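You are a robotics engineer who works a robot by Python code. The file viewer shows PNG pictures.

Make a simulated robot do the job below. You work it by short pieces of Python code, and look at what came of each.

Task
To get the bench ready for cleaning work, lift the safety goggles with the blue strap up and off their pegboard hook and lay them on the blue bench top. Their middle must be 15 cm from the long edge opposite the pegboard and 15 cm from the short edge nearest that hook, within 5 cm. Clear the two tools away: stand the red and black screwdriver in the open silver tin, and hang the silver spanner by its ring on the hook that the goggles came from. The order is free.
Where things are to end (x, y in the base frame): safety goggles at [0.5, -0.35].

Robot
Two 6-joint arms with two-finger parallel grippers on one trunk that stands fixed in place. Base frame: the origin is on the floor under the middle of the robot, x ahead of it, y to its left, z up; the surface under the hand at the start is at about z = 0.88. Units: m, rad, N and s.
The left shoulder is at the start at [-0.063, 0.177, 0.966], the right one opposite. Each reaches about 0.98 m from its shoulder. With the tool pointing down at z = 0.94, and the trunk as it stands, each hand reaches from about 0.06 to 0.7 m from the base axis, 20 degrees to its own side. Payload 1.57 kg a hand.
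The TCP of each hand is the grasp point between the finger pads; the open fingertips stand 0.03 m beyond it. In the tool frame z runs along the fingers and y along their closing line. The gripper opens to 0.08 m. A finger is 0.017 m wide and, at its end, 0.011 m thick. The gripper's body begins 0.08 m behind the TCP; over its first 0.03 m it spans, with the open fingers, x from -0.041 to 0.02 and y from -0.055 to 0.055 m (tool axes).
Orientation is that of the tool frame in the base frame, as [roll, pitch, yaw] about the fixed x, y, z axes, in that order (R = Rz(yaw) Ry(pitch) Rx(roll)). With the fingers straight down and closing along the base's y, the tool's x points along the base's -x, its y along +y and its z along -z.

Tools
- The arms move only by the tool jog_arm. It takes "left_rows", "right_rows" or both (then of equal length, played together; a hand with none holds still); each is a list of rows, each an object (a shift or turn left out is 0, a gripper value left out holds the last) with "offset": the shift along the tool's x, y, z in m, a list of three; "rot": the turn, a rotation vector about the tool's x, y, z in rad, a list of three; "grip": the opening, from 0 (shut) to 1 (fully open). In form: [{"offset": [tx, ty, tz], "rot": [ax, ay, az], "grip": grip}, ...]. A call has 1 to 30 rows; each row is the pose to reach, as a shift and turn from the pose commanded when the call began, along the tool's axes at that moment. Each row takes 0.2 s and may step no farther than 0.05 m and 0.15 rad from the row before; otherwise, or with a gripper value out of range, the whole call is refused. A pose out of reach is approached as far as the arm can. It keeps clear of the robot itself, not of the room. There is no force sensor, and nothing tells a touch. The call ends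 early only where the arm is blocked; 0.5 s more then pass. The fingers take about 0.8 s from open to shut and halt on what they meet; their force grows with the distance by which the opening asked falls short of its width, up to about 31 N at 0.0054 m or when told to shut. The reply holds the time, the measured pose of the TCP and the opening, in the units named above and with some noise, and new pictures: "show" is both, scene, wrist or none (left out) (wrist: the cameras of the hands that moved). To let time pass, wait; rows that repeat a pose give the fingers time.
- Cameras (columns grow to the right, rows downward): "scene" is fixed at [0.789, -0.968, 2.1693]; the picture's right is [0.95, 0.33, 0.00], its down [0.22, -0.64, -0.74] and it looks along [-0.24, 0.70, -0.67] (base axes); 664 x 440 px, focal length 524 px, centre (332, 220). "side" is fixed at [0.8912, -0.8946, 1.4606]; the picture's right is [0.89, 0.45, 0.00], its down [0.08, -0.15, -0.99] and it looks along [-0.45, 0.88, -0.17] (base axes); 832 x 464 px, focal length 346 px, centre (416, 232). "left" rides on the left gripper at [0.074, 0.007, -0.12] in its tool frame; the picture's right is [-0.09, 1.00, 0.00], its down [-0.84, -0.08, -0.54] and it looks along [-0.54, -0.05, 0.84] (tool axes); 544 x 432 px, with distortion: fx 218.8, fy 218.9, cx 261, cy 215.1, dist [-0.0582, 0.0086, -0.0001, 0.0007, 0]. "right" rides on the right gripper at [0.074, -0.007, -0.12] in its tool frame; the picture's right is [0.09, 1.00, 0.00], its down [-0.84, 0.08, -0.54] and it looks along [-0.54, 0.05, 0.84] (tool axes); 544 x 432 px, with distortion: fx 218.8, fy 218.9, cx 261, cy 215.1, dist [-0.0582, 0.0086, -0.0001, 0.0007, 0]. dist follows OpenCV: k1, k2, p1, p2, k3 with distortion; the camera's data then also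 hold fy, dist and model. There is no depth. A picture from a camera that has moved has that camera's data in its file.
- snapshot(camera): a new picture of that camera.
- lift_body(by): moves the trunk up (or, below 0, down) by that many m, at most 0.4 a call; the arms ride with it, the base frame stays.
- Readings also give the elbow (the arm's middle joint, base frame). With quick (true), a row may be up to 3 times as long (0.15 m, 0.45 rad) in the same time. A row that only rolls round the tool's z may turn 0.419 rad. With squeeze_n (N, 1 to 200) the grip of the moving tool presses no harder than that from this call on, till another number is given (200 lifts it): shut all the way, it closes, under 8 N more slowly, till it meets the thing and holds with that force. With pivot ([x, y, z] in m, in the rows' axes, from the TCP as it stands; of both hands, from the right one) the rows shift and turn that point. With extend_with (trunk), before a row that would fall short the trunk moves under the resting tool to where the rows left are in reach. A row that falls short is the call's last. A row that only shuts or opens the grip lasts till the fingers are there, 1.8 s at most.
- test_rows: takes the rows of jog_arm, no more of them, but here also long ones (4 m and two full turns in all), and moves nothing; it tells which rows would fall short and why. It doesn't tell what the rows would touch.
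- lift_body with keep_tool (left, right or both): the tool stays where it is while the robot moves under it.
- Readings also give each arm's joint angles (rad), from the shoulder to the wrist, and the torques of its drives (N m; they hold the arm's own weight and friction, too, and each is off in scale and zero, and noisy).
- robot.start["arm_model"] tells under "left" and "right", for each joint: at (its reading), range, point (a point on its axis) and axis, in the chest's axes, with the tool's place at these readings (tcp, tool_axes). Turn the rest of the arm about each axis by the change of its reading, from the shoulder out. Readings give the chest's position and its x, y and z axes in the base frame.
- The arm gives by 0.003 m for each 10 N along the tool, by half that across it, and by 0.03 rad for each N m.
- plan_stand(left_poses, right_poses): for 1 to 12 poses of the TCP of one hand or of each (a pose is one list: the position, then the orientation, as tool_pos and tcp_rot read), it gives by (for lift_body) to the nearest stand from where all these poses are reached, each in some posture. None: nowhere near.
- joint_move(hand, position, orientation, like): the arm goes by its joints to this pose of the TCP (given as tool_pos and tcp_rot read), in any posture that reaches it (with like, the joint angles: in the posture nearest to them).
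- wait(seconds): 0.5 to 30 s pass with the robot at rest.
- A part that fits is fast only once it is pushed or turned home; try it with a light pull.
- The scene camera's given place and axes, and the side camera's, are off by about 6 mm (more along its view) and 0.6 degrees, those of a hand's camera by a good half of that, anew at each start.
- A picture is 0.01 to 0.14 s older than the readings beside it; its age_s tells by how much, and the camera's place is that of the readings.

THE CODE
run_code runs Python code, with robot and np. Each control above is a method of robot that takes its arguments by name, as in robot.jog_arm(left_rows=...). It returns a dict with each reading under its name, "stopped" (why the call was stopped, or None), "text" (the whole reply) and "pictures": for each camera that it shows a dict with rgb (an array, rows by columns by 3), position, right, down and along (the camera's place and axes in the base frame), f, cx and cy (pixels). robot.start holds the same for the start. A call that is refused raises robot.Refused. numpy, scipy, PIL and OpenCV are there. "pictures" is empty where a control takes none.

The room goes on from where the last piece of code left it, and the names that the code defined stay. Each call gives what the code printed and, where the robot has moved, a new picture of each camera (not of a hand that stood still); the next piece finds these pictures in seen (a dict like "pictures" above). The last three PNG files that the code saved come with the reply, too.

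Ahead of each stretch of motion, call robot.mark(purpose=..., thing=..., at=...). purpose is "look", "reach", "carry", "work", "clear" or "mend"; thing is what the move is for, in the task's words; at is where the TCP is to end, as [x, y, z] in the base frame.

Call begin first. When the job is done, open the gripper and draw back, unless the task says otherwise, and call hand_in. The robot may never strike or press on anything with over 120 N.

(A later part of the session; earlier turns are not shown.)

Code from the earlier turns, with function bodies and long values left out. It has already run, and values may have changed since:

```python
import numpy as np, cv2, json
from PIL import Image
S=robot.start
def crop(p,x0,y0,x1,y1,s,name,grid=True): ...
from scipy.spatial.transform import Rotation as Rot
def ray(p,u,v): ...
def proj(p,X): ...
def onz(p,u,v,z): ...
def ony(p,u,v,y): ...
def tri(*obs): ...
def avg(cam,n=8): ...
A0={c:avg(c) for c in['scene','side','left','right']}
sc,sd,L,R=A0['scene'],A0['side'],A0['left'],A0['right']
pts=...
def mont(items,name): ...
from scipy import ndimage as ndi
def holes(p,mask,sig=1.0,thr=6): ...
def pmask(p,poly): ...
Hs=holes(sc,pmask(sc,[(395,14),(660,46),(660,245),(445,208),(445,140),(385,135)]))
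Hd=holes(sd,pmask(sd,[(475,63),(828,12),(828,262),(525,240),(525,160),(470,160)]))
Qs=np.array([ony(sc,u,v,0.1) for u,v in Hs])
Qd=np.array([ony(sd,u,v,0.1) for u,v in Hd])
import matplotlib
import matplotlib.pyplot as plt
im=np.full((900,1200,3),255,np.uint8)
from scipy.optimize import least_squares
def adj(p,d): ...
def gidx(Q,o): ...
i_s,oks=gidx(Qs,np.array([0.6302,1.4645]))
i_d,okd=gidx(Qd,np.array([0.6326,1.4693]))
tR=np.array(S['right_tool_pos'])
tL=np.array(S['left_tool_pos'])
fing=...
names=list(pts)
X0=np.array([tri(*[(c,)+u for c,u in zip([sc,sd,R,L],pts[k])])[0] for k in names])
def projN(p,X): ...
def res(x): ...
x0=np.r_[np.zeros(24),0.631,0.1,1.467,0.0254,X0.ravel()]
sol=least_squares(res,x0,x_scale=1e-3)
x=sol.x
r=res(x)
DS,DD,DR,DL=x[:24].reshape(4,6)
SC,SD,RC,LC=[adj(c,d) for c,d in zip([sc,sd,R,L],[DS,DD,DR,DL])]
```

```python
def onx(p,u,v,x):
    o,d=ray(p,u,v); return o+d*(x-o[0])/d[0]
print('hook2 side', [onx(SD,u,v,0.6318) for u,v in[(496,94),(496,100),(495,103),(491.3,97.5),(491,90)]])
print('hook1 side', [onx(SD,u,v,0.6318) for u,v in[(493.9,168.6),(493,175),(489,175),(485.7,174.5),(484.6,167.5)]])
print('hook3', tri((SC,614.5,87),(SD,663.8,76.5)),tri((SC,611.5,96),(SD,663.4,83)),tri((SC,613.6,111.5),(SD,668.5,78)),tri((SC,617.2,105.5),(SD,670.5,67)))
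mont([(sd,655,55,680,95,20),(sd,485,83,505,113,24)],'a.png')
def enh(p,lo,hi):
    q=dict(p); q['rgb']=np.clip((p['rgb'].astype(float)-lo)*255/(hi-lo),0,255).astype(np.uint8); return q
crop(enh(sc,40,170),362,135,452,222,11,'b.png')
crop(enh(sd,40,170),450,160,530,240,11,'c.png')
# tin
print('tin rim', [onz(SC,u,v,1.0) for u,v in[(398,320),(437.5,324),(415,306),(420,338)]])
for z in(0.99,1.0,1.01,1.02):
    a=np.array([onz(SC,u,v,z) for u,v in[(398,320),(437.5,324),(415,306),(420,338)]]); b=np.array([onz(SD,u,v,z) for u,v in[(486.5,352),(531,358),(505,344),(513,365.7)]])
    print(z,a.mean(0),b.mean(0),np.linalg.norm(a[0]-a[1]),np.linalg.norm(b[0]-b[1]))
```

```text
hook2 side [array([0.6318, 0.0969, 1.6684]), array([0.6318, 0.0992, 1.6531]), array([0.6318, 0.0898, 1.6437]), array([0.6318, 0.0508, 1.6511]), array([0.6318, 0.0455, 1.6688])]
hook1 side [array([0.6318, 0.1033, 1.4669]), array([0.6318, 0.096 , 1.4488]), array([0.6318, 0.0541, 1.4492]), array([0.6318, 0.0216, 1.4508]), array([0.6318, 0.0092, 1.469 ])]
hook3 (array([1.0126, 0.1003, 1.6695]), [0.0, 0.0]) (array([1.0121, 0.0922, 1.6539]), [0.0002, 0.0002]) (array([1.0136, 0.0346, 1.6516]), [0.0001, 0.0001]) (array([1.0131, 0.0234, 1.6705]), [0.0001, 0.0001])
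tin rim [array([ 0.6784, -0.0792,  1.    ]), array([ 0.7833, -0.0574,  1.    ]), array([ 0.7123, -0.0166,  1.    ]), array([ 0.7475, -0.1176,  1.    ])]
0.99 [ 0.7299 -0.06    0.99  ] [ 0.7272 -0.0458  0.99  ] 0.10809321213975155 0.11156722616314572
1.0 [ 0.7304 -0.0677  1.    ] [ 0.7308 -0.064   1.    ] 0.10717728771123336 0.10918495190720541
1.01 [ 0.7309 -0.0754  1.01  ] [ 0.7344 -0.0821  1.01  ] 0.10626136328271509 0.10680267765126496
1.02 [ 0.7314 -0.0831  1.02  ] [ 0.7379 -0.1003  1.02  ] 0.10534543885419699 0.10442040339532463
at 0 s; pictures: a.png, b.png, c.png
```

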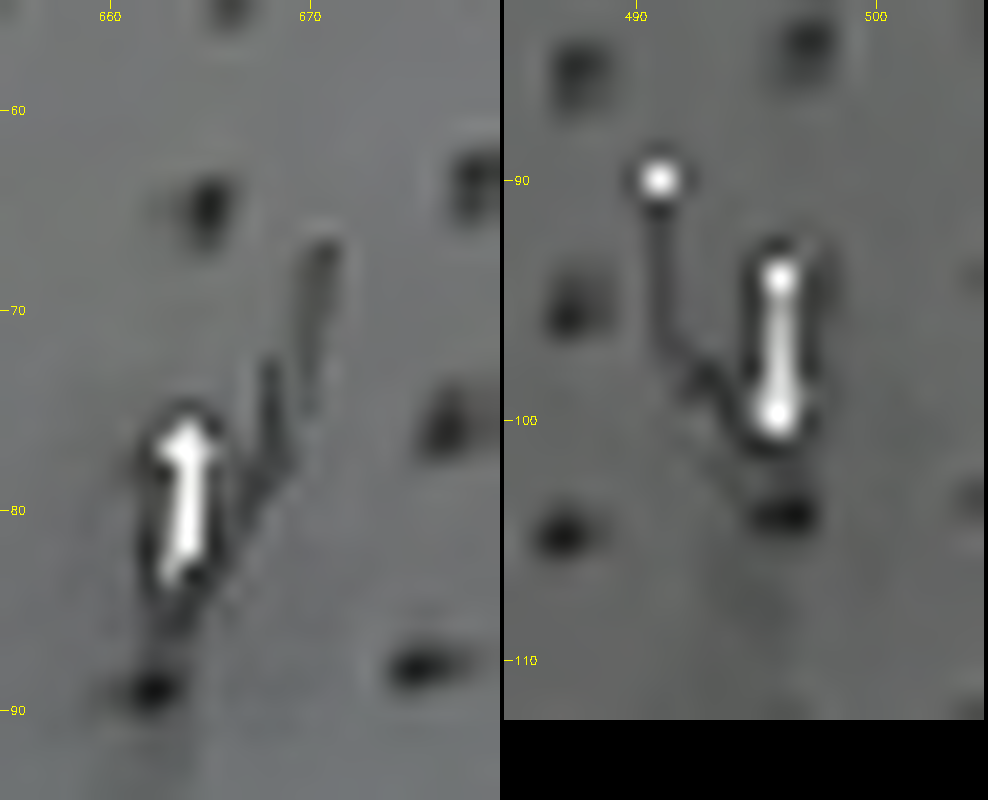

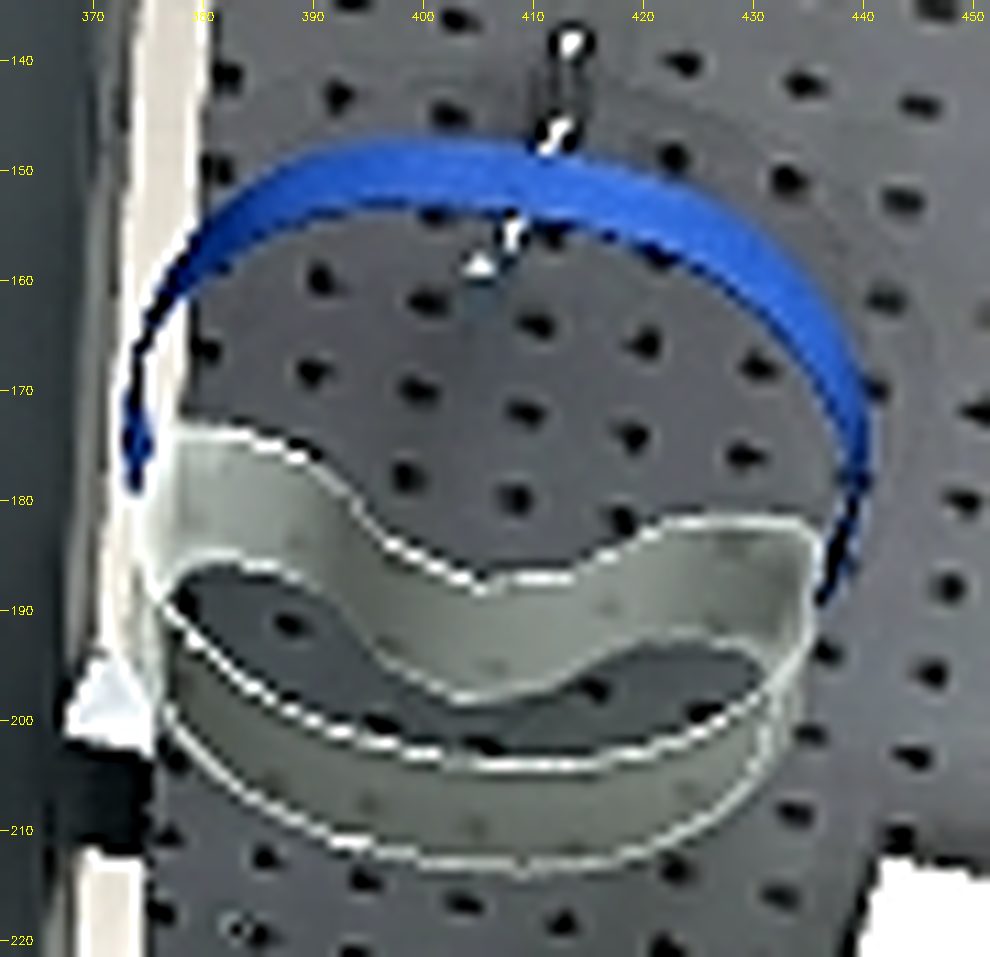

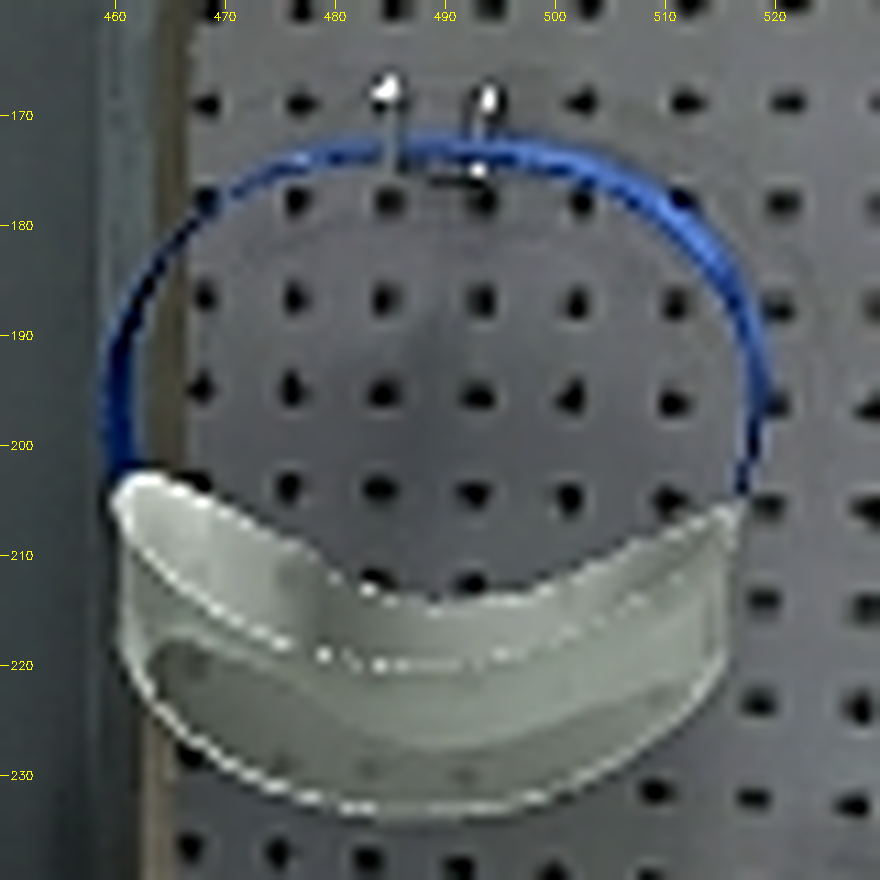

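```python
G={'brow top':[(405,204),(486,220)],'brow bot':[(404,213.4),(485.3,233.3)],'nose top':[(407,187.5),(490.5,214.5)],'nose bot':[(405.5,198),(490,227.3)],
'left end':[(374.3,179),(460.3,204)],'right end':[(436.3,188),(517,206)],'strap top':[(410,151.3),(490,173)],'strap L':[(373.5,172),(460,195)],'strap R':[(439.5,177),(518.5,195)]}
for k,(a,b) in G.items(): print(k,tri((SC,)+a,(SD,)+b))
print('strap edges',onx(SC,411,148.5,0.6318),onx(SC,409,154,0.6318), onz(SC,411,148.5,1.455),onz(SC,409,154,1.455))
print('shelf', tri((SC,442.2,212.5),(SD,526,243.6)),tri((SC,436.5,234),(SD,518.8,246)))
print('beam', tri((SC,350.5,267),(SD,443,314)),tri((SC,350,291),(SD,443,348)),tri((SC,358,249.5),(SD,453,305)))
print('board corner',ony(SC,374,227,0.1037),ony(SD,465.5,272,0.1037))
print('post',[ony(SD,u,200,0.1) for u in(448,461)],[ony(SC,u,150,0.1) for u in(356,371)])
print('bench', [onz(RC,u,v,0.88) for u,v in[(84,94),(419,125),(120,230)]])
print('things',[onz(SC,u,v,0.89) for u,v in[(436,417),(470,380),(518,418)]],onz(LC,96,304,0.91),onz(LC,80,299,0.91),onz(LC,96,295.5,0.91),onz(LC,99,316,0.91))
crop(sc,330,180,500,320,6,'a.png')
crop(sd,420,220,580,370,6,'b.png')
```

```text
brow top (array([0.6409, 0.0169, 1.3301]), [0.0028, 0.0028])
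brow bot (array([0.6393, 0.0239, 1.2925]), [0.0038, 0.0038])
nose top (array([0.635 , 0.0731, 1.3381]), [0.0002, 0.0002])
nose bot (array([0.634 , 0.0763, 1.3007]), [0.0002, 0.0002])
left end (array([0.5553, 0.0427, 1.3674]), [0.0009, 0.0009])
right end (array([0.7093, 0.0592, 1.3667]), [0.0008, 0.0008])
strap top (array([0.6324, 0.0634, 1.4547]), [0.0006, 0.0006])
strap L (array([0.5546, 0.0372, 1.3932]), [0.0004, 0.0004])
strap R (array([0.7112, 0.0659, 1.396 ]), [0.0002, 0.0002])
strap edges [0.6318 0.0818 1.4505] [0.6318 0.061  1.4484] [0.6328 0.0753 1.455 ] [0.6332 0.0516 1.455 ]
shelf (array([0.7314, 0.102 , 1.2572]), [0.0003, 0.0003]) (array([0.7316, 0.0022, 1.2696]), [0.0011, 0.0011])
beam (array([0.5029, 0.0465, 1.0226]), [0.0007, 0.0007]) (array([0.5022, 0.0525, 0.9057]), [0.0005, 0.0005]) (array([0.5053, 0.1211, 1.0257]), [0.0024, 0.0024])
board corner [0.5512 0.1037 1.1487] [0.554  0.1037 1.1497]
post [array([0.4934, 0.1   , 1.3724]), array([0.5356, 0.1   , 1.3739])] [array([0.4901, 0.1   , 1.4024]), array([0.5293, 0.1   , 1.4112])]
bench [array([ 0.3513, -0.4935,  0.88  ]), array([0.3502, 0.1172, 0.88  ]), array([ 0.6514, -0.5027,  0.88  ])]
things [array([ 0.8322, -0.2627,  0.89  ]), array([ 0.9002, -0.1278,  0.89  ]), array([ 1.0318, -0.1973,  0.89  ])] [ 0.8164 -0.3726  0.91  ] [ 0.7904 -0.4117  0.91  ] [ 0.7768 -0.3504  0.91  ] [ 0.8781 -0.3967  0.91  ]
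at 0 s; pictures: a.png, b.png
```

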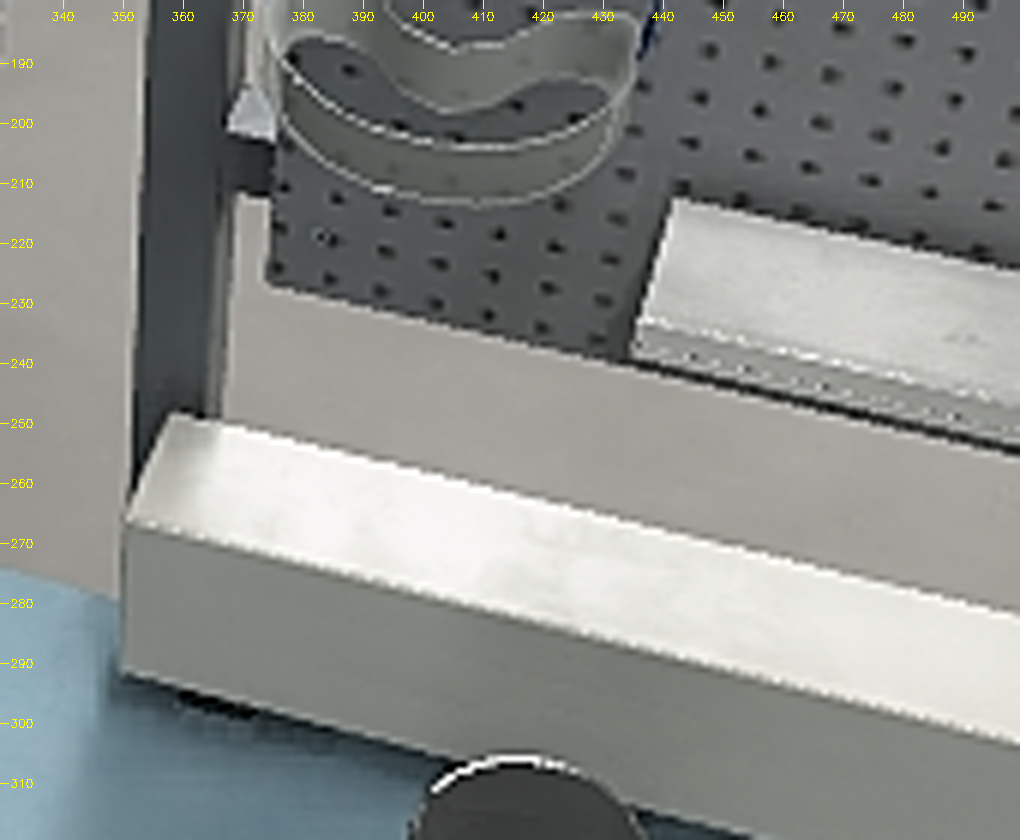

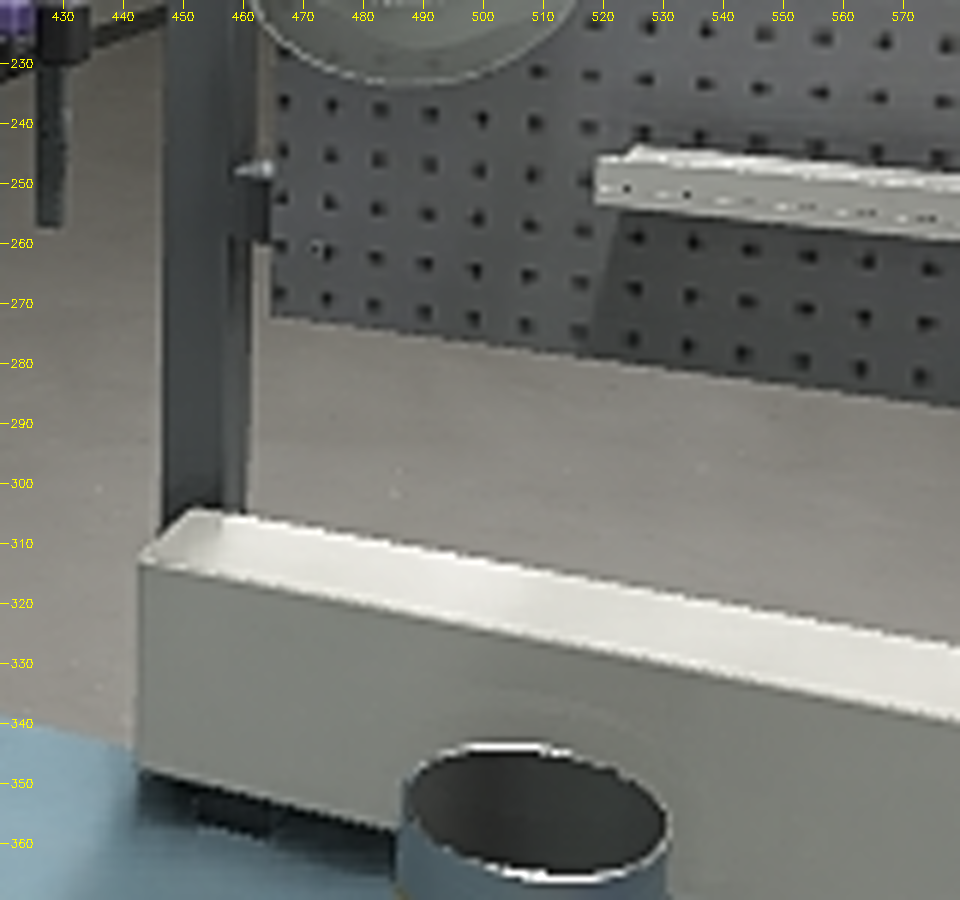

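```python
def Rx(a): return Rot.from_rotvec([a,0,0]).as_matrix()
def Ry(a): return Rot.from_rotvec([0,a,0]).as_matrix()
def Rz(a): return Rot.from_rotvec([0,0,a]).as_matrix()
def rpy2R(r): return Rot.from_euler('xyz',r).as_matrix()
def R2rpy(M): return Rot.from_matrix(M).as_euler('xyz')
def unit(v): v=np.array(v,float); return v/np.linalg.norm(v)
L1,L2,L3,L4=0.3432,0.3168,0.1,0.22
CH=[np.array(S['chest position']),np.array(S['chest axes']).T]
# right arm; tool at q5=q6=q7=0 points along chest x
T0=Ry(-1.4097)@np.array(S['arm_model']['right']['tool_axes']).T
print(T0); T0=np.round(T0)
def fk(q,ch=None):
    cp,cR=ch or CH
    B=Rz(-q[0]); w=np.array([0.03,-0.1766,0])+B@np.array([L1*np.sin(q[1])+L2*np.sin(q[3])+L3,0,L1*np.cos(q[1])+L2*np.cos(q[3])])
    M=B@Rx(q[4])@Ry(q[5])@Rx(q[6])@T0
    return cp+cR@(w+L4*M[:,2]),cR@M
def ik(p,M,ch=None,prev=None):
    cp,cR=ch or CH
    Mc=cR.T@M; w=cR.T@(np.array(p)-cp)-L4*Mc[:,2]-[0.03,-0.1766,0]
    q1=-np.arctan2(w[1],w[0]); r=np.hypot(w[0],w[1])-L3; h=w[2]; d=np.hypot(r,h)
    a=np.arctan2(r,h); c1=np.clip((L1**2+d*d-L2**2)/(2*L1*d),-1,1); c2=np.clip((L2**2+d*d-L1**2)/(2*L2*d),-1,1)
    q2=a-np.arccos(c1); q4=a+np.arccos(c2)
    W=Rz(q1)@Mc@T0.T
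    e=Rot.from_matrix(W).as_euler('XYX'); wr=lambda v:(v+np.pi)%(2*np.pi)-np.pi
    c=[np.array([q1,q2,0,q4,e[0],e[1],e[2]]),np.array([q1,q2,0,q4,wr(e[0]+np.pi),-e[1],wr(e[2]+np.pi)])]
    if prev is not None:
        for k in c:
            for j in(4,6): k[j]=prev[j]+wr(k[j]-prev[j])
        c.sort(key=lambda k:np.abs(k-prev).sum())
    return c[0],d
print(fk(S['right_joint angles']),ik(S['right_tool_pos'],rpy2R(S['right_tcp_rot'])))
def frame(z,xh):
    z=unit(z); y=unit(np.cross(z,xh)); return np.c_[np.cross(y,z),y,z]
def pose6(p,M): return [float(v) for v in list(p)+list(R2rpy(M))]
for a in(10,20,30,40):
    z=[np.sin(np.radians(a)),np.cos(np.radians(a)),0]
    M=frame(z,[-1,0,0]); p=[0.635,0.0,1.345]
    print(a,ik(p,M)); r=robot.plan_stand(right_poses=[pose6(p,M)]); print(r['text'])
```

```text
[[-0.0001  0.      1.    ]
 [ 0.      1.     -0.0001]
 [-1.      0.     -0.0001]]
(array([ 0.3795, -0.1757,  1.1808]), array([[-1.,  0.,  0.],
       [ 0.,  1.,  0.],
       [-0.,  0., -1.]])) (array([ 0.001 , -0.0223,  0.    ,  1.05  , -0.0015,  1.41  ,  0.0019]), np.float64(0.5675519565276667))
10 (array([ 0.0693,  0.7975,  0.    ,  0.7975,  1.5987,  1.4678, -0.1613]), np.float64(0.6870618419373045))
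by: None
20 (array([ 0.056 ,  0.6687,  0.    ,  0.8684,  1.6279,  1.2823, -0.1675]), np.float64(0.6567171957960768))
by: None
30 (array([ 0.0285,  0.4346,  0.    ,  1.0519,  1.6615,  1.083 , -0.1822]), np.float64(0.628862873513493))
by: 0.0
40 (array([-0.0147,  0.3024,  0.    ,  1.128 ,  1.706 ,  0.8689, -0.2112]), np.float64(0.6046470269655735))
by: 0.0
at 0 s; pictures: scene, side
```

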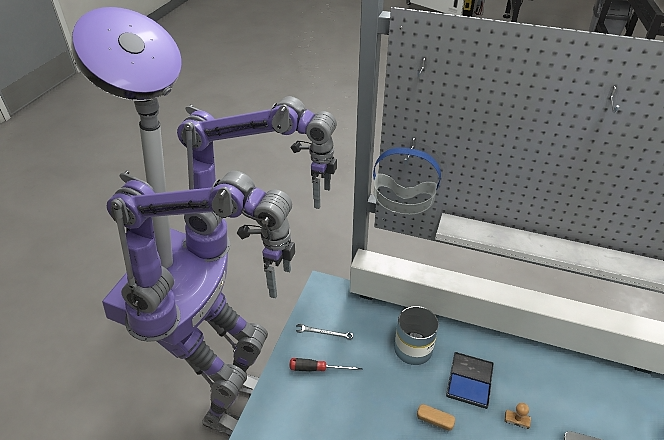

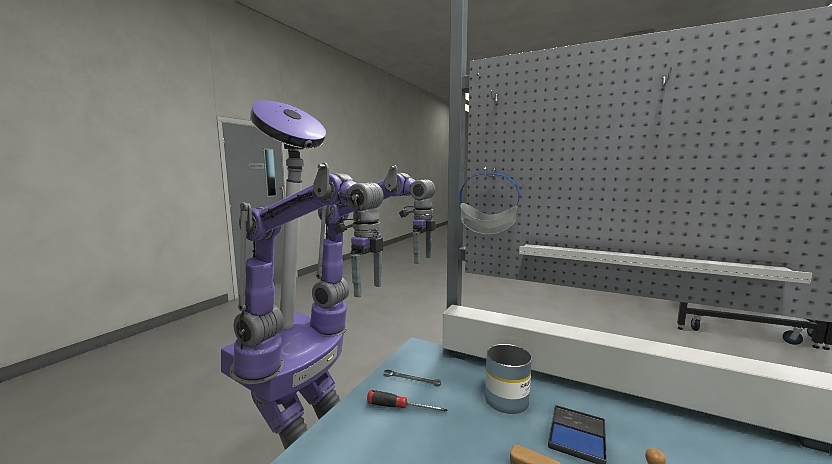

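```python
def stand(p,M): 
    r=robot.plan_stand(right_poses=[pose6(p,M)]); return r.get('by',r['text'])
for q2 in(0.2,0.45,0.7):
    out=[]
    for dq in(0.25,0.3,0.35,0.4,0.45,0.5,0.55,0.6):
        p,M=fk([0,q2,0,q2+dq,1.5,1.1,0]); out.append((dq,stand(p,M)))
    print(q2,out)
for q2 in(-0.3,0,0.3):
    out=[]
    for dq in(2.0,2.2,2.4,2.6):
        p,M=fk([0,q2,0,q2+dq,0,0.8,0]); out.append((dq,np.round(p,2).tolist(),stand(p,M)))
    print(q2,out)
def rows_from(p0,M0,poses):
    rows=[]
    for it in poses:
        p,M=it[0],it[1]
        r={'offset':[float(v) for v in M0.T@(np.array(p)-p0)],'rot':[float(v) for v in Rot.from_matrix(M0.T@M).as_rotvec()]}
        if len(it)>2 and it[2] is not None: r['grip']=float(it[2])
        rows.append(r)
    return rows
CUR=[np.array(S['right_tool_pos']),rpy2R(S['right_tcp_rot'])]
M=frame([np.sin(0.35),np.cos(0.35),0],[-1,0,0])
r=robot.test_rows(right_rows=rows_from(*CUR,[([0.635,0,1.345],M)])); print(r['text'])
```

```text
0.2 [(0.25, None), (0.3, 0.0), (0.35, 0.0), (0.4, 0.0), (0.45, 0.0), (0.5, 0.0), (0.55, 0.0), (0.6, 0.0)]
0.45 [(0.25, 0.0), (0.3, 0.0), (0.35, 0.0), (0.4, 0.0), (0.45, 0.0), (0.5, 0.0), (0.55, 0.0), (0.6, 0.0)]
0.7 [(0.25, None), (0.3, None), (0.35, None), (0.4, None), (0.45, None), (0.5, None), (0.55, 0.0), (0.6, 0.0)]
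-0.3 [(2.0, [0.42, -0.18, 1.02], 0.0), (2.2, [0.39, -0.18, 0.96], 0.0), (2.4, [0.36, -0.18, 0.91], 0.0), (2.6, [0.31, -0.18, 0.86], 0.0)]
0 [(2.0, [0.48, -0.18, 0.93], 0.0), (2.2, [0.44, -0.18, 0.88], 0.0), (2.4, [0.39, -0.18, 0.84], 0.0), (2.6, [0.33, -0.18, 0.81], 0.0)]
0.3 [(2.0, [0.51, -0.18, 0.83], 0.0), (2.2, [0.46, -0.18, 0.8], 0.0), (2.4, [0.4, -0.18, 0.77], 0.0), (2.6, [0.34, -0.18, 0.76], 0.0)]
every row is in reach
at 0 s; pictures: scene, side
```

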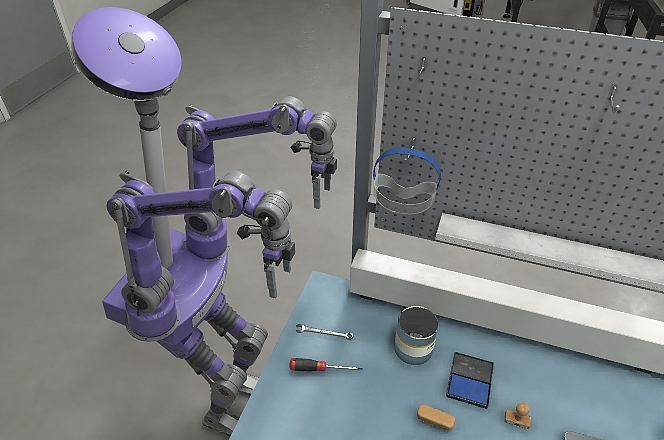

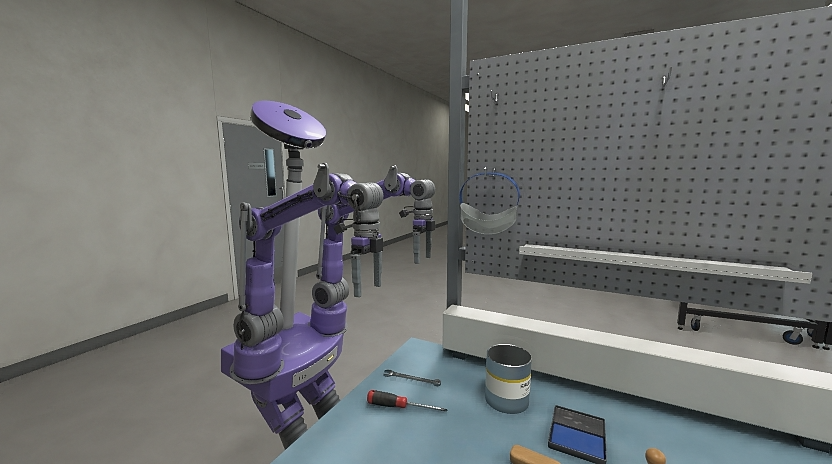

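```python
import time
def wpose(wx,wz,wy=-0.2):
    M=frame([0.3,0.9,0.2],[0,0,1]); return np.array([wx,wy,wz])+0.22*M[:,2],M
t0=time.time()
for wx in(0.40,0.45,0.5,0.55,0.6,0.65):
    out=[]
    for wz in np.arange(1.15,1.66,0.025):
        p,M=wpose(wx,wz); q,d=ik(p,M)
        if d<0.61: continue
        b=stand(p,M); out.append((round(float(wz),3),round(float(d),3),b))
        if b is None and d>0.68: break
    print(wx,out)
print(time.time()-t0)
p,M=wpose(0.45,1.53)
print(robot.test_rows(right_rows=rows_from(*CUR,[(p,M)]))['text'])
```

```text
0.4 [(1.45, 0.619, 0.0), (1.475, 0.639, 0.0), (1.5, 0.66, 0.0), (1.525, 0.681, None)]
0.45 [(1.4, 0.612, 0.0), (1.425, 0.631, 0.0), (1.45, 0.65, 0.0), (1.475, 0.669, None), (1.5, 0.689, None)]
0.5 [(1.35, 0.613, 0.0), (1.375, 0.63, 0.0), (1.4, 0.647, 0.0), (1.425, 0.665, None), (1.45, 0.683, None)]
0.55 [(1.3, 0.622, 0.0), (1.325, 0.637, 0.0), (1.35, 0.652, None), (1.375, 0.667, None), (1.4, 0.684, None)]
0.6 [(1.2, 0.617, 0.0), (1.225, 0.628, 0.0), (1.25, 0.639, None), (1.275, 0.651, None), (1.3, 0.664, None), (1.325, 0.678, None), (1.35, 0.692, None)]
0.65 [(1.15, 0.646, None), (1.175, 0.654, None), (1.2, 0.663, None), (1.225, 0.673, None), (1.25, 0.684, None)]
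4.552163600921631
right hand would fall short: row 1 (row 1: the arm can't take that pose from this posture; short by 0.362 m and 1.902 rad; the last pose is in reach with the trunk moved by 0.05 m; with extend_with the robot looks for a place from which the rows are in reach)
at 0 s; pictures: scene, side
```

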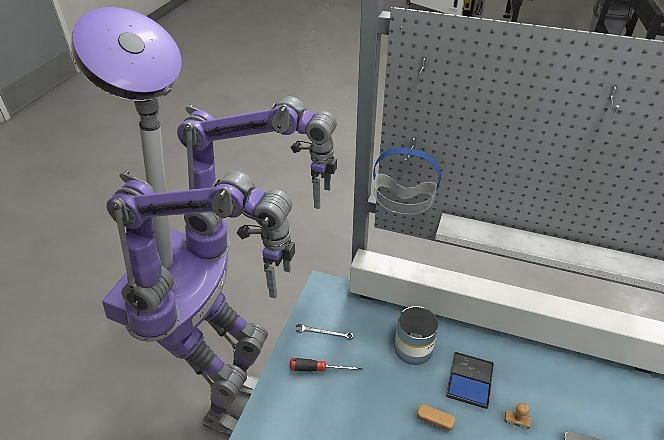

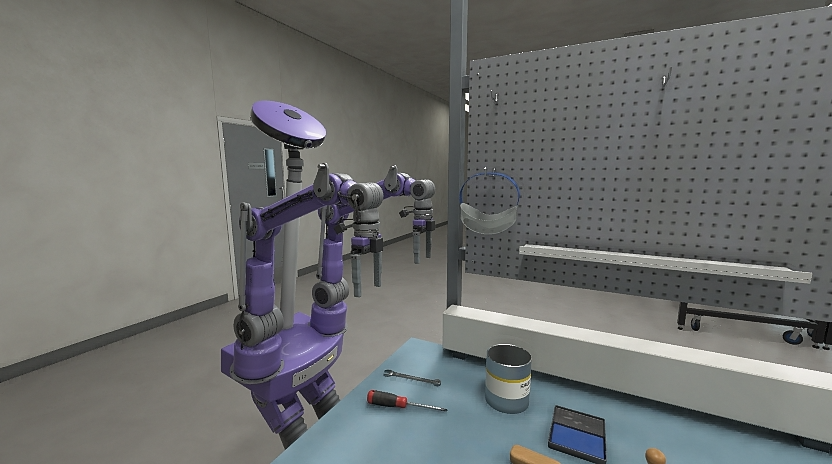

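```python
import re
def trunk_need(p,M):
    t=robot.test_rows(right_rows=rows_from(*CUR,[(p,M)]))['text']
    if 'every row' in t: return 0
    m=re.search(r'trunk moved by (-?[\d.]+)',t)
    if m: return float(m.group(1))
    return 'post' if 'posture of the arm' in t and 'no ' not in t else None
for wx in(0.40,0.45,0.5,0.55,0.6,0.65):
    out=[]
    for wz in np.arange(1.15,1.7,0.015):
        p,M=wpose(wx,wz); q,d=ik(p,M)
        if d<0.645: continue
        b=trunk_need(p,M); out.append((round(float(wz),3),round(float(d),3),b))
        if b is None and d>0.69: break
    print(wx,out)
print(robot.test_rows(right_rows=rows_from(*CUR,[(p,M)]))['text'])
```

```text
0.4 [(1.495, 0.656, 'post'), (1.51, 0.668, 0.05), (1.525, 0.681, 0.05), (1.54, 0.694, 0.05), (1.555, 0.707, 0.05), (1.57, 0.719, 0.05), (1.585, 0.732, None)]
0.45 [(1.45, 0.65, 'post'), (1.465, 0.661, 'post'), (1.48, 0.673, 0.05), (1.495, 0.685, 0.05), (1.51, 0.697, 0.05), (1.525, 0.709, 0.05), (1.54, 0.721, 0.05), (1.555, 0.734, None)]
0.5 [(1.405, 0.65, 'post'), (1.42, 0.661, 'post'), (1.435, 0.672, 0.05), (1.45, 0.683, 0.05), (1.465, 0.694, 0.05), (1.48, 0.705, 0.05), (1.495, 0.716, 0.05), (1.51, 0.728, None)]
0.55 [(1.345, 0.649, 'post'), (1.36, 0.658, 'post'), (1.375, 0.667, 0.05), (1.39, 0.677, 0.05), (1.405, 0.687, 0.05), (1.42, 0.697, 0.05), (1.435, 0.707, 0.05), (1.45, 0.718, 0.05), (1.465, 0.728, None)]
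0.6 [(1.27, 0.649, 'post'), (1.285, 0.656, 'post'), (1.3, 0.664, 0.05), (1.315, 0.672, 0.05), (1.33, 0.681, 0.05), (1.345, 0.689, 0.05), (1.36, 0.698, 0.05), (1.375, 0.707, 0.05), (1.39, 0.716, None)]
0.65 [(1.15, 0.646, 'post'), (1.165, 0.651, 'post'), (1.18, 0.656, 'post'), (1.195, 0.662, 'post'), (1.21, 0.667, 0.05), (1.225, 0.673, 0.05), (1.24, 0.679, 0.05), (1.255, 0.686, 0.05), (1.27, 0.693, 0.05), (1.285, 0.7, 0.05), (1.3, 0.707, 0.05), (1.315, 0.715, None)]
right hand would fall short: row 1 (row 1: the arm can't take that pose from this posture; short by 0.329 m and 1.868 rad; no clear posture reaches the last pose from here; with extend_with the robot looks for a place from which the rows are in reach)
at 0 s; pictures: scene, side
```

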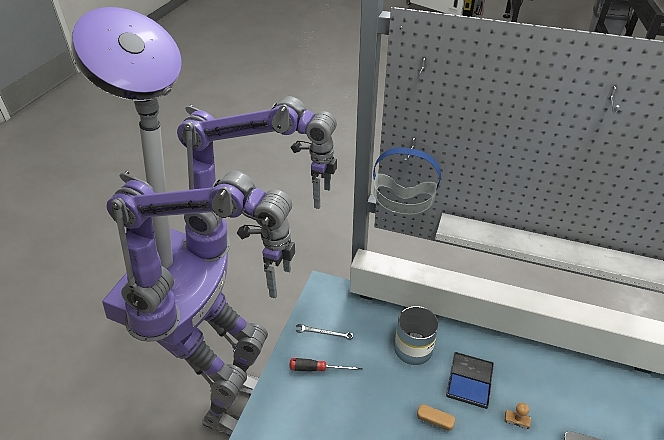

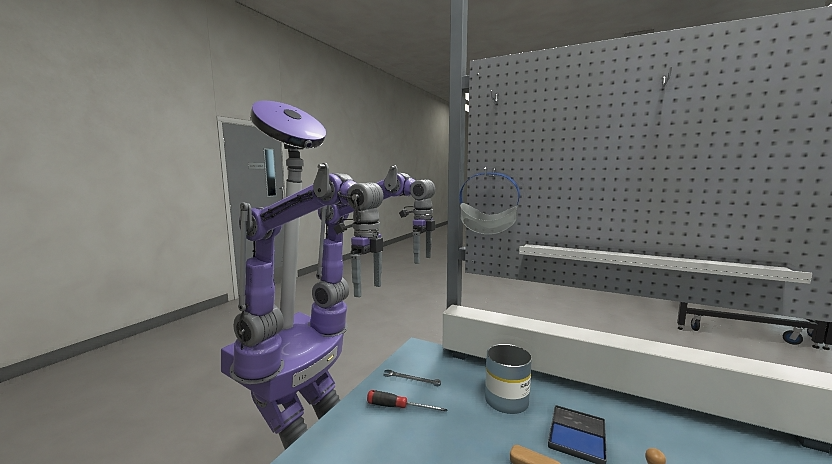

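```python
dg=np.radians
tdir=unit([0,0.0124,-0.0182]); TIP=np.array([0.6316,0.0104,1.469])
def hangpose(ring,th,chi,psi,phi,g):
    n=np.array([np.sin(chi)*np.cos(th),np.cos(chi)*np.cos(th),-np.sin(th)])
    s0=np.array([np.sin(chi)*np.sin(th),np.cos(chi)*np.sin(th),np.cos(th)]); e=np.cross(n,s0)
    s=np.cos(psi)*s0+np.sin(psi)*e
    z=np.cos(phi)*n+np.sin(phi)*s; M=frame(z,s)
    return ring-g*s-0.027*z,M,n,s
for phi in(15,20,25,30,35,40):
  for g in(0.085,0.11):
    best=None
    for th in range(10,60,2):
        for chi in range(-10,50,5):
            for psi in range(0,65,5):
                p,M,n,s=hangpose(TIP,dg(th),dg(chi),dg(psi),dg(phi),g); al=np.degrees(np.arccos(n@tdir))
                if best and al>=best[0]: continue
                q,d=ik(p,M)
                if d<0.70: best=(round(al),th,chi,psi,round(d,3),q.round(2))
    print(phi,g,best)
print('butt',tri((SC,289.5,363),(SD,367,396),(RC,225,143.5),(LC,63,176.5)))
print('ferrule end',tri((SC,325.5,365.3),(SD,406,402),(RC,239.3,192),(LC,98,212.5)))
print('red/black back',tri((SC,294.8,363.7),(SD,372.5,396.5),(RC,227.3,152.5),(LC,69,183)))
print('red/black front',tri((SC,316.7,365),(SD,396.3,401),(RC,235.8,181.5),(LC,91,204.5)))
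```

```text
15 0.085 (25, 40, 30, 25, np.float64(0.699), array([0.04, 0.46, 0.  , 0.46, 1.13, 0.96, 2.07]))
15 0.11 (21, 40, 20, 45, np.float64(0.698), array([0.05, 0.43, 0.  , 0.43, 1.09, 1.04, 2.34]))
20 0.085 (21, 40, 20, 45, np.float64(0.699), array([0.03, 0.44, 0.  , 0.44, 1.16, 0.97, 2.31]))
20 0.11 (16, 46, 20, 40, np.float64(0.699), array([0.06, 0.43, 0.  , 0.43, 1.07, 1.02, 2.24]))
25 0.085 (16, 46, 20, 40, np.float64(0.7), array([0.04, 0.43, 0.  , 0.43, 1.15, 0.95, 2.21]))
25 0.11 (12, 48, 15, 35, np.float64(0.699), array([0.13, 0.46, 0.  , 0.46, 1.16, 1.14, 2.05]))
30 0.085 (12, 48, 15, 35, np.float64(0.698), array([0.11, 0.47, 0.  , 0.47, 1.24, 1.08, 2.02]))
30 0.11 (8, 50, 10, 35, np.float64(0.699), array([0.17, 0.48, 0.  , 0.48, 1.22, 1.21, 1.96]))
35 0.085 (8, 48, 5, 45, np.float64(0.7), array([0.13, 0.48, 0.  , 0.48, 1.28, 1.14, 2.08]))
35 0.11 (5, 52, 5, 55, np.float64(0.697), array([0.09, 0.4 , 0.  , 0.4 , 1.14, 1.01, 2.27]))
40 0.085 (3, 54, 5, 45, np.float64(0.7), array([0.12, 0.46, 0.  , 0.46, 1.27, 1.07, 2.04]))
40 0.11 (2, 54, 0, 60, np.float64(0.696), array([0.09, 0.39, 0.  , 0.39, 1.16, 0.99, 2.27]))
butt (array([ 0.4176, -0.2411,  0.8952]), [0.0005, 0.0013, 0.0014, 0.0019])
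ferrule end (array([ 0.5142, -0.2121,  0.8912]), [0.0007, 0.0007, 0.0023, 0.0013])
red/black back (array([ 0.4328, -0.2372,  0.8953]), [0.0008, 0.0019, 0.0012, 0.0021])
red/black front (array([ 0.4912, -0.2193,  0.891 ]), [0.001, 0.0012, 0.0016, 0.0004])
at 0 s; pictures: none, as the robot has not moved
```

```python
from scipy.spatial.transform import Slerp
def dense(keys,blend=0.35,n=40):
    """polyline through key poses with rounded corners (quadratic Bezier)"""
    def lerp(a,b,t):
        return (a[0]+(b[0]-a[0])*t, a[1]@Rot.from_rotvec(Rot.from_matrix(a[1].T@b[1]).as_rotvec()*t).as_matrix())
    keys=[(np.array(k[0],float),k[1]) for k in keys]
    def ln(a,b): return max(np.linalg.norm(a[0]-b[0]),Rot.from_matrix(a[1].T@b[1]).magnitude()*0.25,1e-9)
    out=[];prev=keys[0]
    for i in range(1,len(keys)):
        if i<len(keys)-1:
            l0,l1=ln(keys[i-1],keys[i]),ln(keys[i],keys[i+1]); b=blend if np.isscalar(blend) else blend[i-1]
            r=min(l0,l1)*b
            a=lerp(keys[i],keys[i-1],r/l0); c=lerp(keys[i],keys[i+1],r/l1)
            out+=[lerp(prev,a,t) for t in np.linspace(0,1,n,endpoint=False)]
            out+=[lerp(lerp(a,keys[i],t),lerp(keys[i],c,t),t) for t in np.linspace(0,1,n,endpoint=False)]
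            prev=c
        else: out+=[lerp(prev,keys[i],t) for t in np.linspace(0,1,n+1)]
    return out
def sample(path,v=0.04,w=0.13,ramp=2.0,N=None):
    c=[0]
    for a,b in zip(path,path[1:]):
        c.append(c[-1]+max(np.linalg.norm(a[0]-b[0])/v,Rot.from_matrix(a[1].T@b[1]).magnitude()/w,1e-9))
    c=np.array(c); T=c[-1]
    N=N or int(np.ceil(T+min(ramp,T)))
    tt=np.linspace(0,N,400); rp=min(ramp,N/2); sp=np.clip(np.minimum(tt,N-tt)/rp,0,1); s=np.r_[0,np.cumsum((sp[1:]+sp[:-1]))]; s=s/s[-1]*T
    u=np.interp(np.interp(np.arange(1,N+1),tt,s),c,np.arange(len(c)))
    P=np.array([p[0] for p in path]); sl=Slerp(np.arange(len(c)),Rot.from_matrix([p[1] for p in path]))
    return [(np.array([np.interp(k,np.arange(len(c)),P[:,j]) for j in range(3)]),sl(min(k,len(c)-1)).as_matrix()) for k in u]
def show_q(poses,q0,every=1):
    q=np.array(q0,float); mx=np.zeros(7)
    for i,ps in enumerate(poses):
        q1,d=ik(ps[0],ps[1],prev=q); mx=np.maximum(mx,np.abs(q1-q)); q=q1
        if i%every==0 or i==len(poses)-1: print(i,ps[0].round(3),q.round(2),round(d,3))
    print('max joint step',mx.round(2)); return q
LAST=S
def go(poses,grips=None,test=False,**kw):
    global CUR,LAST
    if grips is not None: poses=[(p[0],p[1],g) for p,g in zip(poses,grips)]
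    rows=rows_from(*CUR,poses)
    t=robot.test_rows(right_rows=rows)['text']
    if test or 'every row is in reach' not in t:
        print('TEST:',t); return None
    r=robot.jog_arm(right_rows=rows,**kw); LAST=r
    CUR=[np.array(poses[-1][0]),poses[-1][1]]
    CH[0]=np.array(r['chest position']); CH[1]=np.array(r['chest axes']).T
    e=np.array(r['right_tool_pos'])-CUR[0]; er=Rot.from_matrix(rpy2R(r['right_tcp_rot'])@CUR[1].T).as_rotvec()
    print('t',r['time_s'],'stopped',r['stopped'],'pos',r['right_tool_pos'],'err',e,er,'width',r['right_width'],'\n q',r['right_joint angles'],'tau',r['right_joint torques'],'chest',r['chest position'])
    if r['stopped']: print(r['text'])
    return r
BUTT=np.array([0.4176,-0.2411,0.8952]); STIP=np.array([0.6119,-0.1845,0.8845]); sax=unit(STIP-BUTT)
hd=unit([sax[0],sax[1],0]); phi=dg(35)
Ms=frame(hd*np.sin(phi)+np.array([0,0,-1])*np.cos(phi),-hd)
gp=BUTT+0.040*sax
Ps=gp-Ms[:,2]*0.0225
print(gp,Ps)
pre=Ps-0.06*Ms[:,2]
p1=sample(dense([CUR,(pre-0.06*Ms[:,2]+[0,0,0.02],Ms),(pre,Ms)],0.9))
q=show_q(p1,S['right_joint angles']); go(p1,test=True)
TIN=np.array([0.7305,-0.069])
tip_t=Ms.T@(STIP-Ps); s_t=Ms.T@sax
def scr_pose(tip,head,lean):
    h=np.array([np.cos(head),np.sin(head),0]); s=h*np.sin(lean)+np.array([0,0,-np.cos(lean)])
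    a=np.arccos(s_t[2])+lean; M=frame(h*np.sin(a)+np.array([0,0,-np.cos(a)]),[0,0,1])
    return np.array(tip)-M@tip_t,M
for head in(30,40,50):
    for z,lean in((1.04,0),(1.04,10),(0.884,10),(0.884,21)):
        print(head,z,lean,ik(*scr_pose([*TIN,z],dg(head),dg(lean))))
```

```text
[ 0.456  -0.2299  0.8931] [ 0.4436 -0.2335  0.9115]
0 [ 0.38  -0.18   1.174] [ 0.01 -0.05  0.    1.08  0.01  1.38 -0.02] 0.558
1 [ 0.379 -0.19   1.153] [ 0.05 -0.12  0.    1.16  0.03  1.3  -0.11] 0.53
2 [ 0.379 -0.204  1.126] [ 0.11 -0.21  0.    1.26  0.09  1.2  -0.23] 0.49
3 [ 0.379 -0.218  1.098] [ 0.19 -0.28  0.    1.37  0.18  1.11 -0.38] 0.45
4 [ 0.379 -0.232  1.068] [ 0.26 -0.32  0.    1.49  0.29  1.03 -0.56] 0.408
5 [ 0.385 -0.242  1.032] [ 0.32 -0.32  0.    1.64  0.41  0.98 -0.71] 0.369
6 [ 0.395 -0.246  0.995] [ 0.33 -0.27  0.    1.79  0.47  0.95 -0.78] 0.342
7 [ 0.406 -0.244  0.969] [ 0.32 -0.21  0.    1.89  0.47  0.94 -0.77] 0.331
8 [ 0.411 -0.243  0.961] [ 0.31 -0.18  0.    1.92  0.46  0.94 -0.76] 0.329
max joint step [0.08 0.08 0.   0.15 0.12 0.1  0.17]
TEST: every row is in reach
30 1.04 0 (array([-0.0201,  0.76  ,  0.    ,  0.76  ,  0.6488,  0.6765,  2.2776]), np.float64(0.6646824991340253))
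30 1.04 10 (array([0.0278, 0.3768, 0.    , 1.1887, 0.9367, 0.6142, 2.0267]), np.float64(0.6064528678930807))
30 0.884 10 (array([0.0265, 0.3894, 0.    , 1.6792, 0.9356, 0.6131, 2.028 ]), np.float64(0.5276807315400797))
30 0.884 21 (array([0.0748, 0.3342, 0.    , 1.886 , 1.2894, 0.5986, 1.7241]), np.float64(0.4714598551239183))
40 1.04 0 (array([0.0279, 0.7772, 0.    , 0.7772, 0.7989, 0.8232, 2.0353]), np.float64(0.6800639168207744))
40 1.04 10 (array([0.0899, 0.4884, 0.    , 1.12  , 1.0582, 0.811 , 1.8302]), np.float64(0.6274148733317205))
40 0.884 10 (array([0.086 , 0.468 , 0.    , 1.6313, 1.0564, 0.8076, 1.8329]), np.float64(0.5516600059230149))
40 0.884 21 (array([0.1465, 0.423 , 0.    , 1.8336, 1.3367, 0.834 , 1.625 ]), np.float64(0.5028353026015202))
50 1.04 0 (array([0.066 , 0.7982, 0.    , 0.7982, 0.8831, 0.9796, 1.8553]), np.float64(0.6999632630029493))
50 1.04 10 (array([0.1368, 0.6948, 0.    , 0.9578, 1.1127, 1.0037, 1.6971]), np.float64(0.6543080010312878))
50 0.884 10 (array([0.1311, 0.5756, 0.    , 1.5581, 1.1111, 0.9986, 1.7001]), np.float64(0.5820856591741826))
50 0.884 21 (array([0.1979, 0.5395, 0.    , 1.7552, 1.3493, 1.0509, 1.5569]), np.float64(0.54199854510358))
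at 0 s; pictures: scene, side
```

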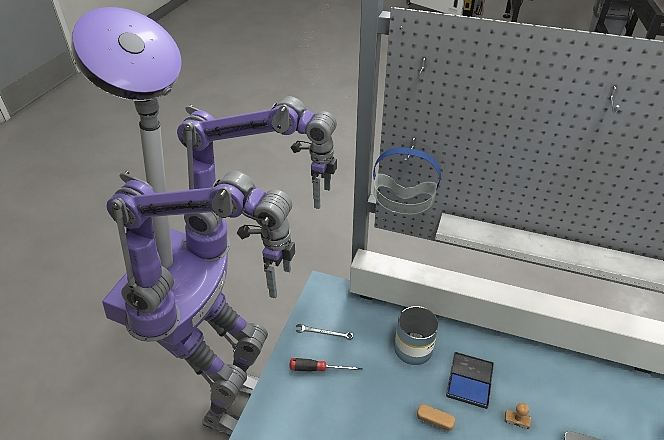

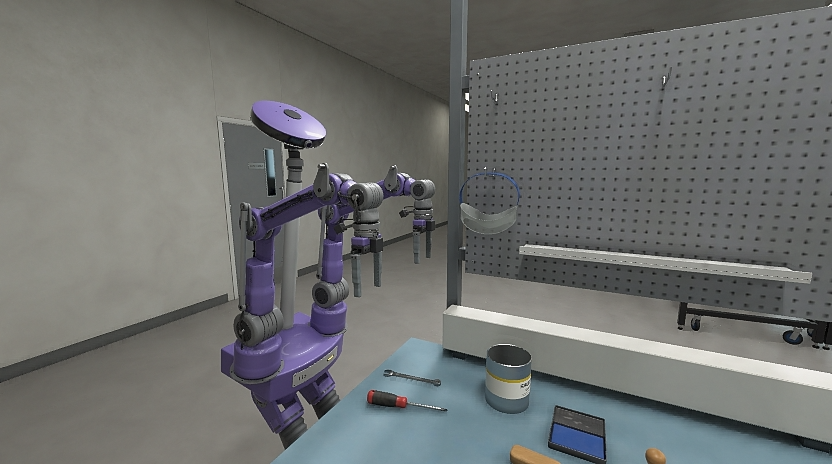

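```python
robot.mark(purpose='reach',thing='red and black screwdriver',at=[float(v) for v in Ps])
p1=sample(dense([CUR,(pre-0.06*Ms[:,2]+[0,0,0.02],Ms),(pre,Ms)],0.9),v=0.035)
r=go(p1,grips=np.linspace(0.98,0.75,len(p1)))
VIEWS={}
def grab(name,cams=('right','scene','side'),n=8):
    d={c:avg(c,n if c=='right' else 3) for c in cams}
    rr=robot.snapshot(camera='right'); d['reading']={k:v for k,v in rr.items() if k not in('pictures','text')}
    d['cmd']=(CUR[0].copy(),CUR[1].copy())
    VIEWS[name]=d; return d
V=grab('pre_scr'); print(V['reading'])
crop(V['right'],0,0,544,432,2,'a.png')
```

```text
t 2.4 stopped None pos [0.4108, -0.2437, 0.9633] err [ 0.0003 -0.0005  0.0026] [-0.0004 -0.0003  0.0008] width 0.0601 
 q [0.305, -0.183, 0.0, 1.915, 0.459, 0.934, -0.759] tau [0.47, -9.13, -1.83, -8.66, 0.24, -0.32, -0.06] chest [-0.0922, 0.0009, 0.9706]
{'stopped': None, 'taken': ''}
at 2 s; pictures: scene, right, side, a.png
```

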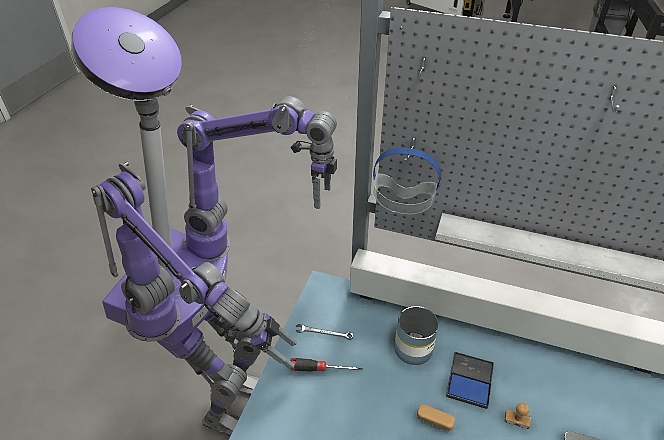

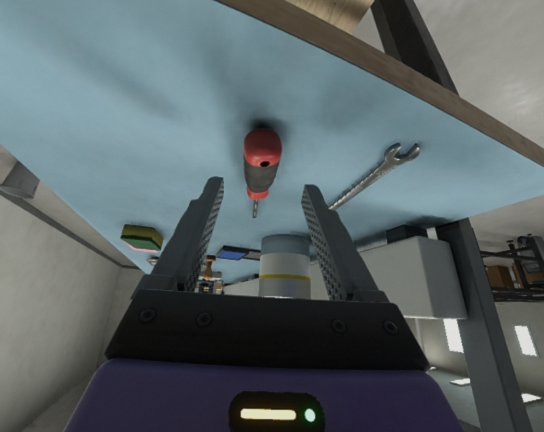

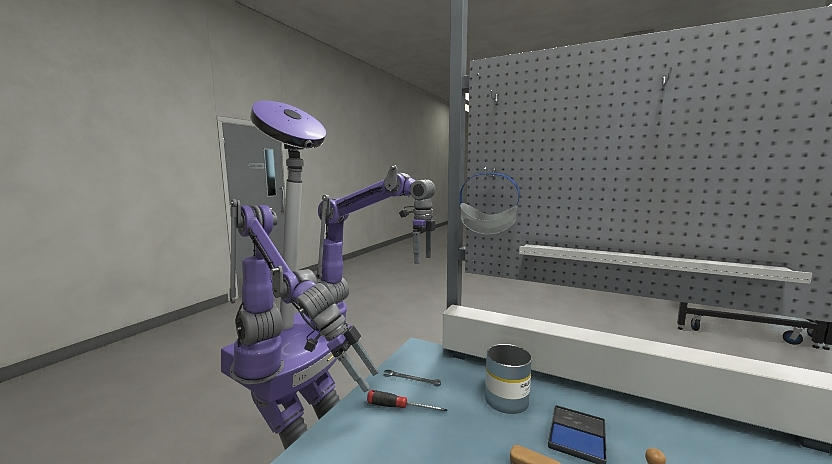

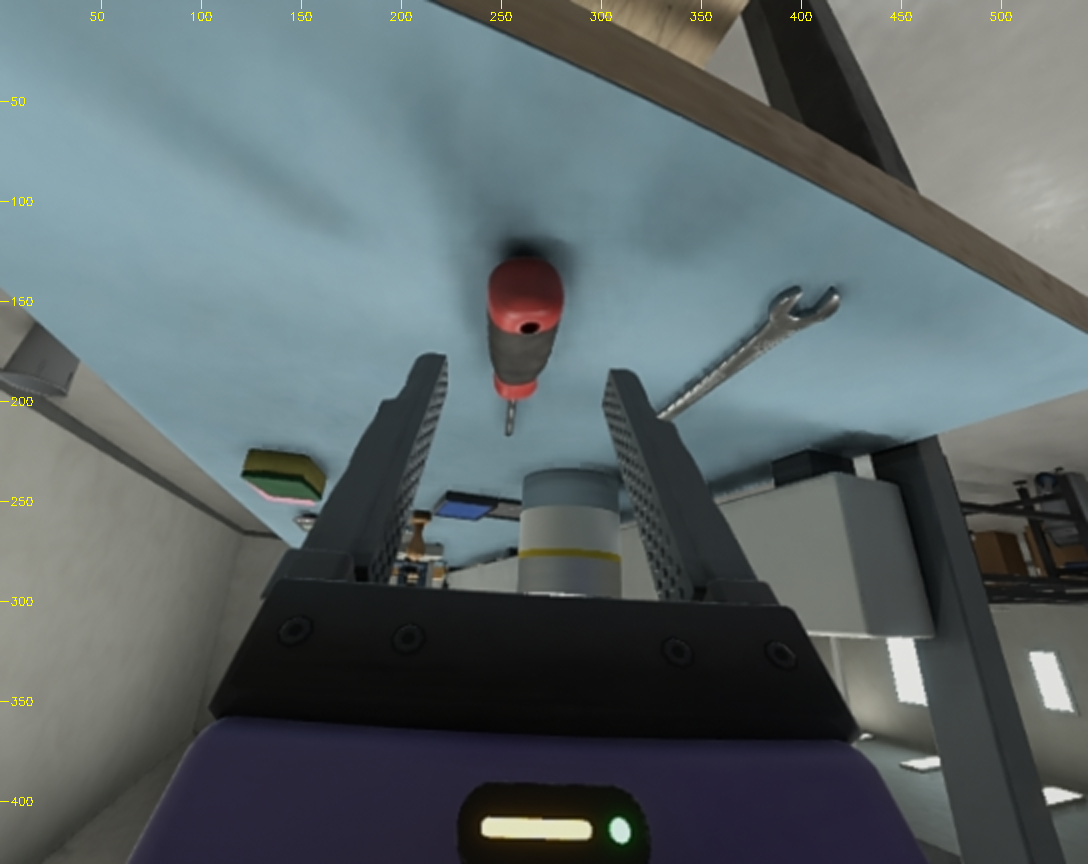

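```python
def avg(cam,n=8):
    ps=[robot.snapshot(camera=cam)['pictures'][cam] for i in range(n)]
    p=dict(ps[-1]); p['rgb']=np.clip(np.mean([q['rgb'].astype(float) for q in ps],0),0,255).round().astype(np.uint8)
    for k in('position','right','down','along'): p[k]=np.mean([q[k] for q in ps],0)
    p['pstd']=np.std([q['position'] for q in ps],0)
    return p
def camR(p): return Rot.from_matrix(np.c_[p['right'],p['down'],p['along']]).as_matrix()
MS0=rpy2R(S['right_tcp_rot'])
C_t=MS0.T@(R['position']-np.array(S['right_tool_pos'])); CR_t=MS0.T@camR(R); print(C_t,CR_t)
def toolpose(p):
    M=camR(p)@CR_t.T; return p['position']-M@C_t,M
HD=np.r_[MS0.T@DR[:3],MS0.T@DR[3:]]   # hand camera correction in tool axes
def hc(p,hd=None):
    hd=HD if hd is None else hd
    M=toolpose(p)[1]; return adj(p,np.r_[M@hd[:3],M@hd[3:]])
V=grab('pre_scr'); v=V['right']; print(v['pstd'],toolpose(v)[0],CUR[0])
v1=hc(v)
for k,X in(('hole',[0.4291,-0.2351,0.9107]),('tip',STIP),('throat',[0.4011,-0.1106,0.883])): print(k,proj(v1,X),proj(v,X))
mont([(v,235,115,295,225,8),(v,320,130,430,220,8)],'a.png')
```

```text
[ 0.0742 -0.0053 -0.1213] [[ 0.0937 -0.8356 -0.5413]
 [ 0.9956  0.0772  0.0532]
 [-0.0027 -0.5439  0.8391]]
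[0. 0. 0.] [ 0.4125 -0.2428  0.9621] [ 0.4105 -0.2432  0.9607]
hole [266.575  162.9139] [263.5215 161.1985]
tip [254.4459 217.3521] [252.6473 216.4475]
throat [399.5837 157.0074] [397.4098 155.6026]
at 2 s; pictures: a.png
```

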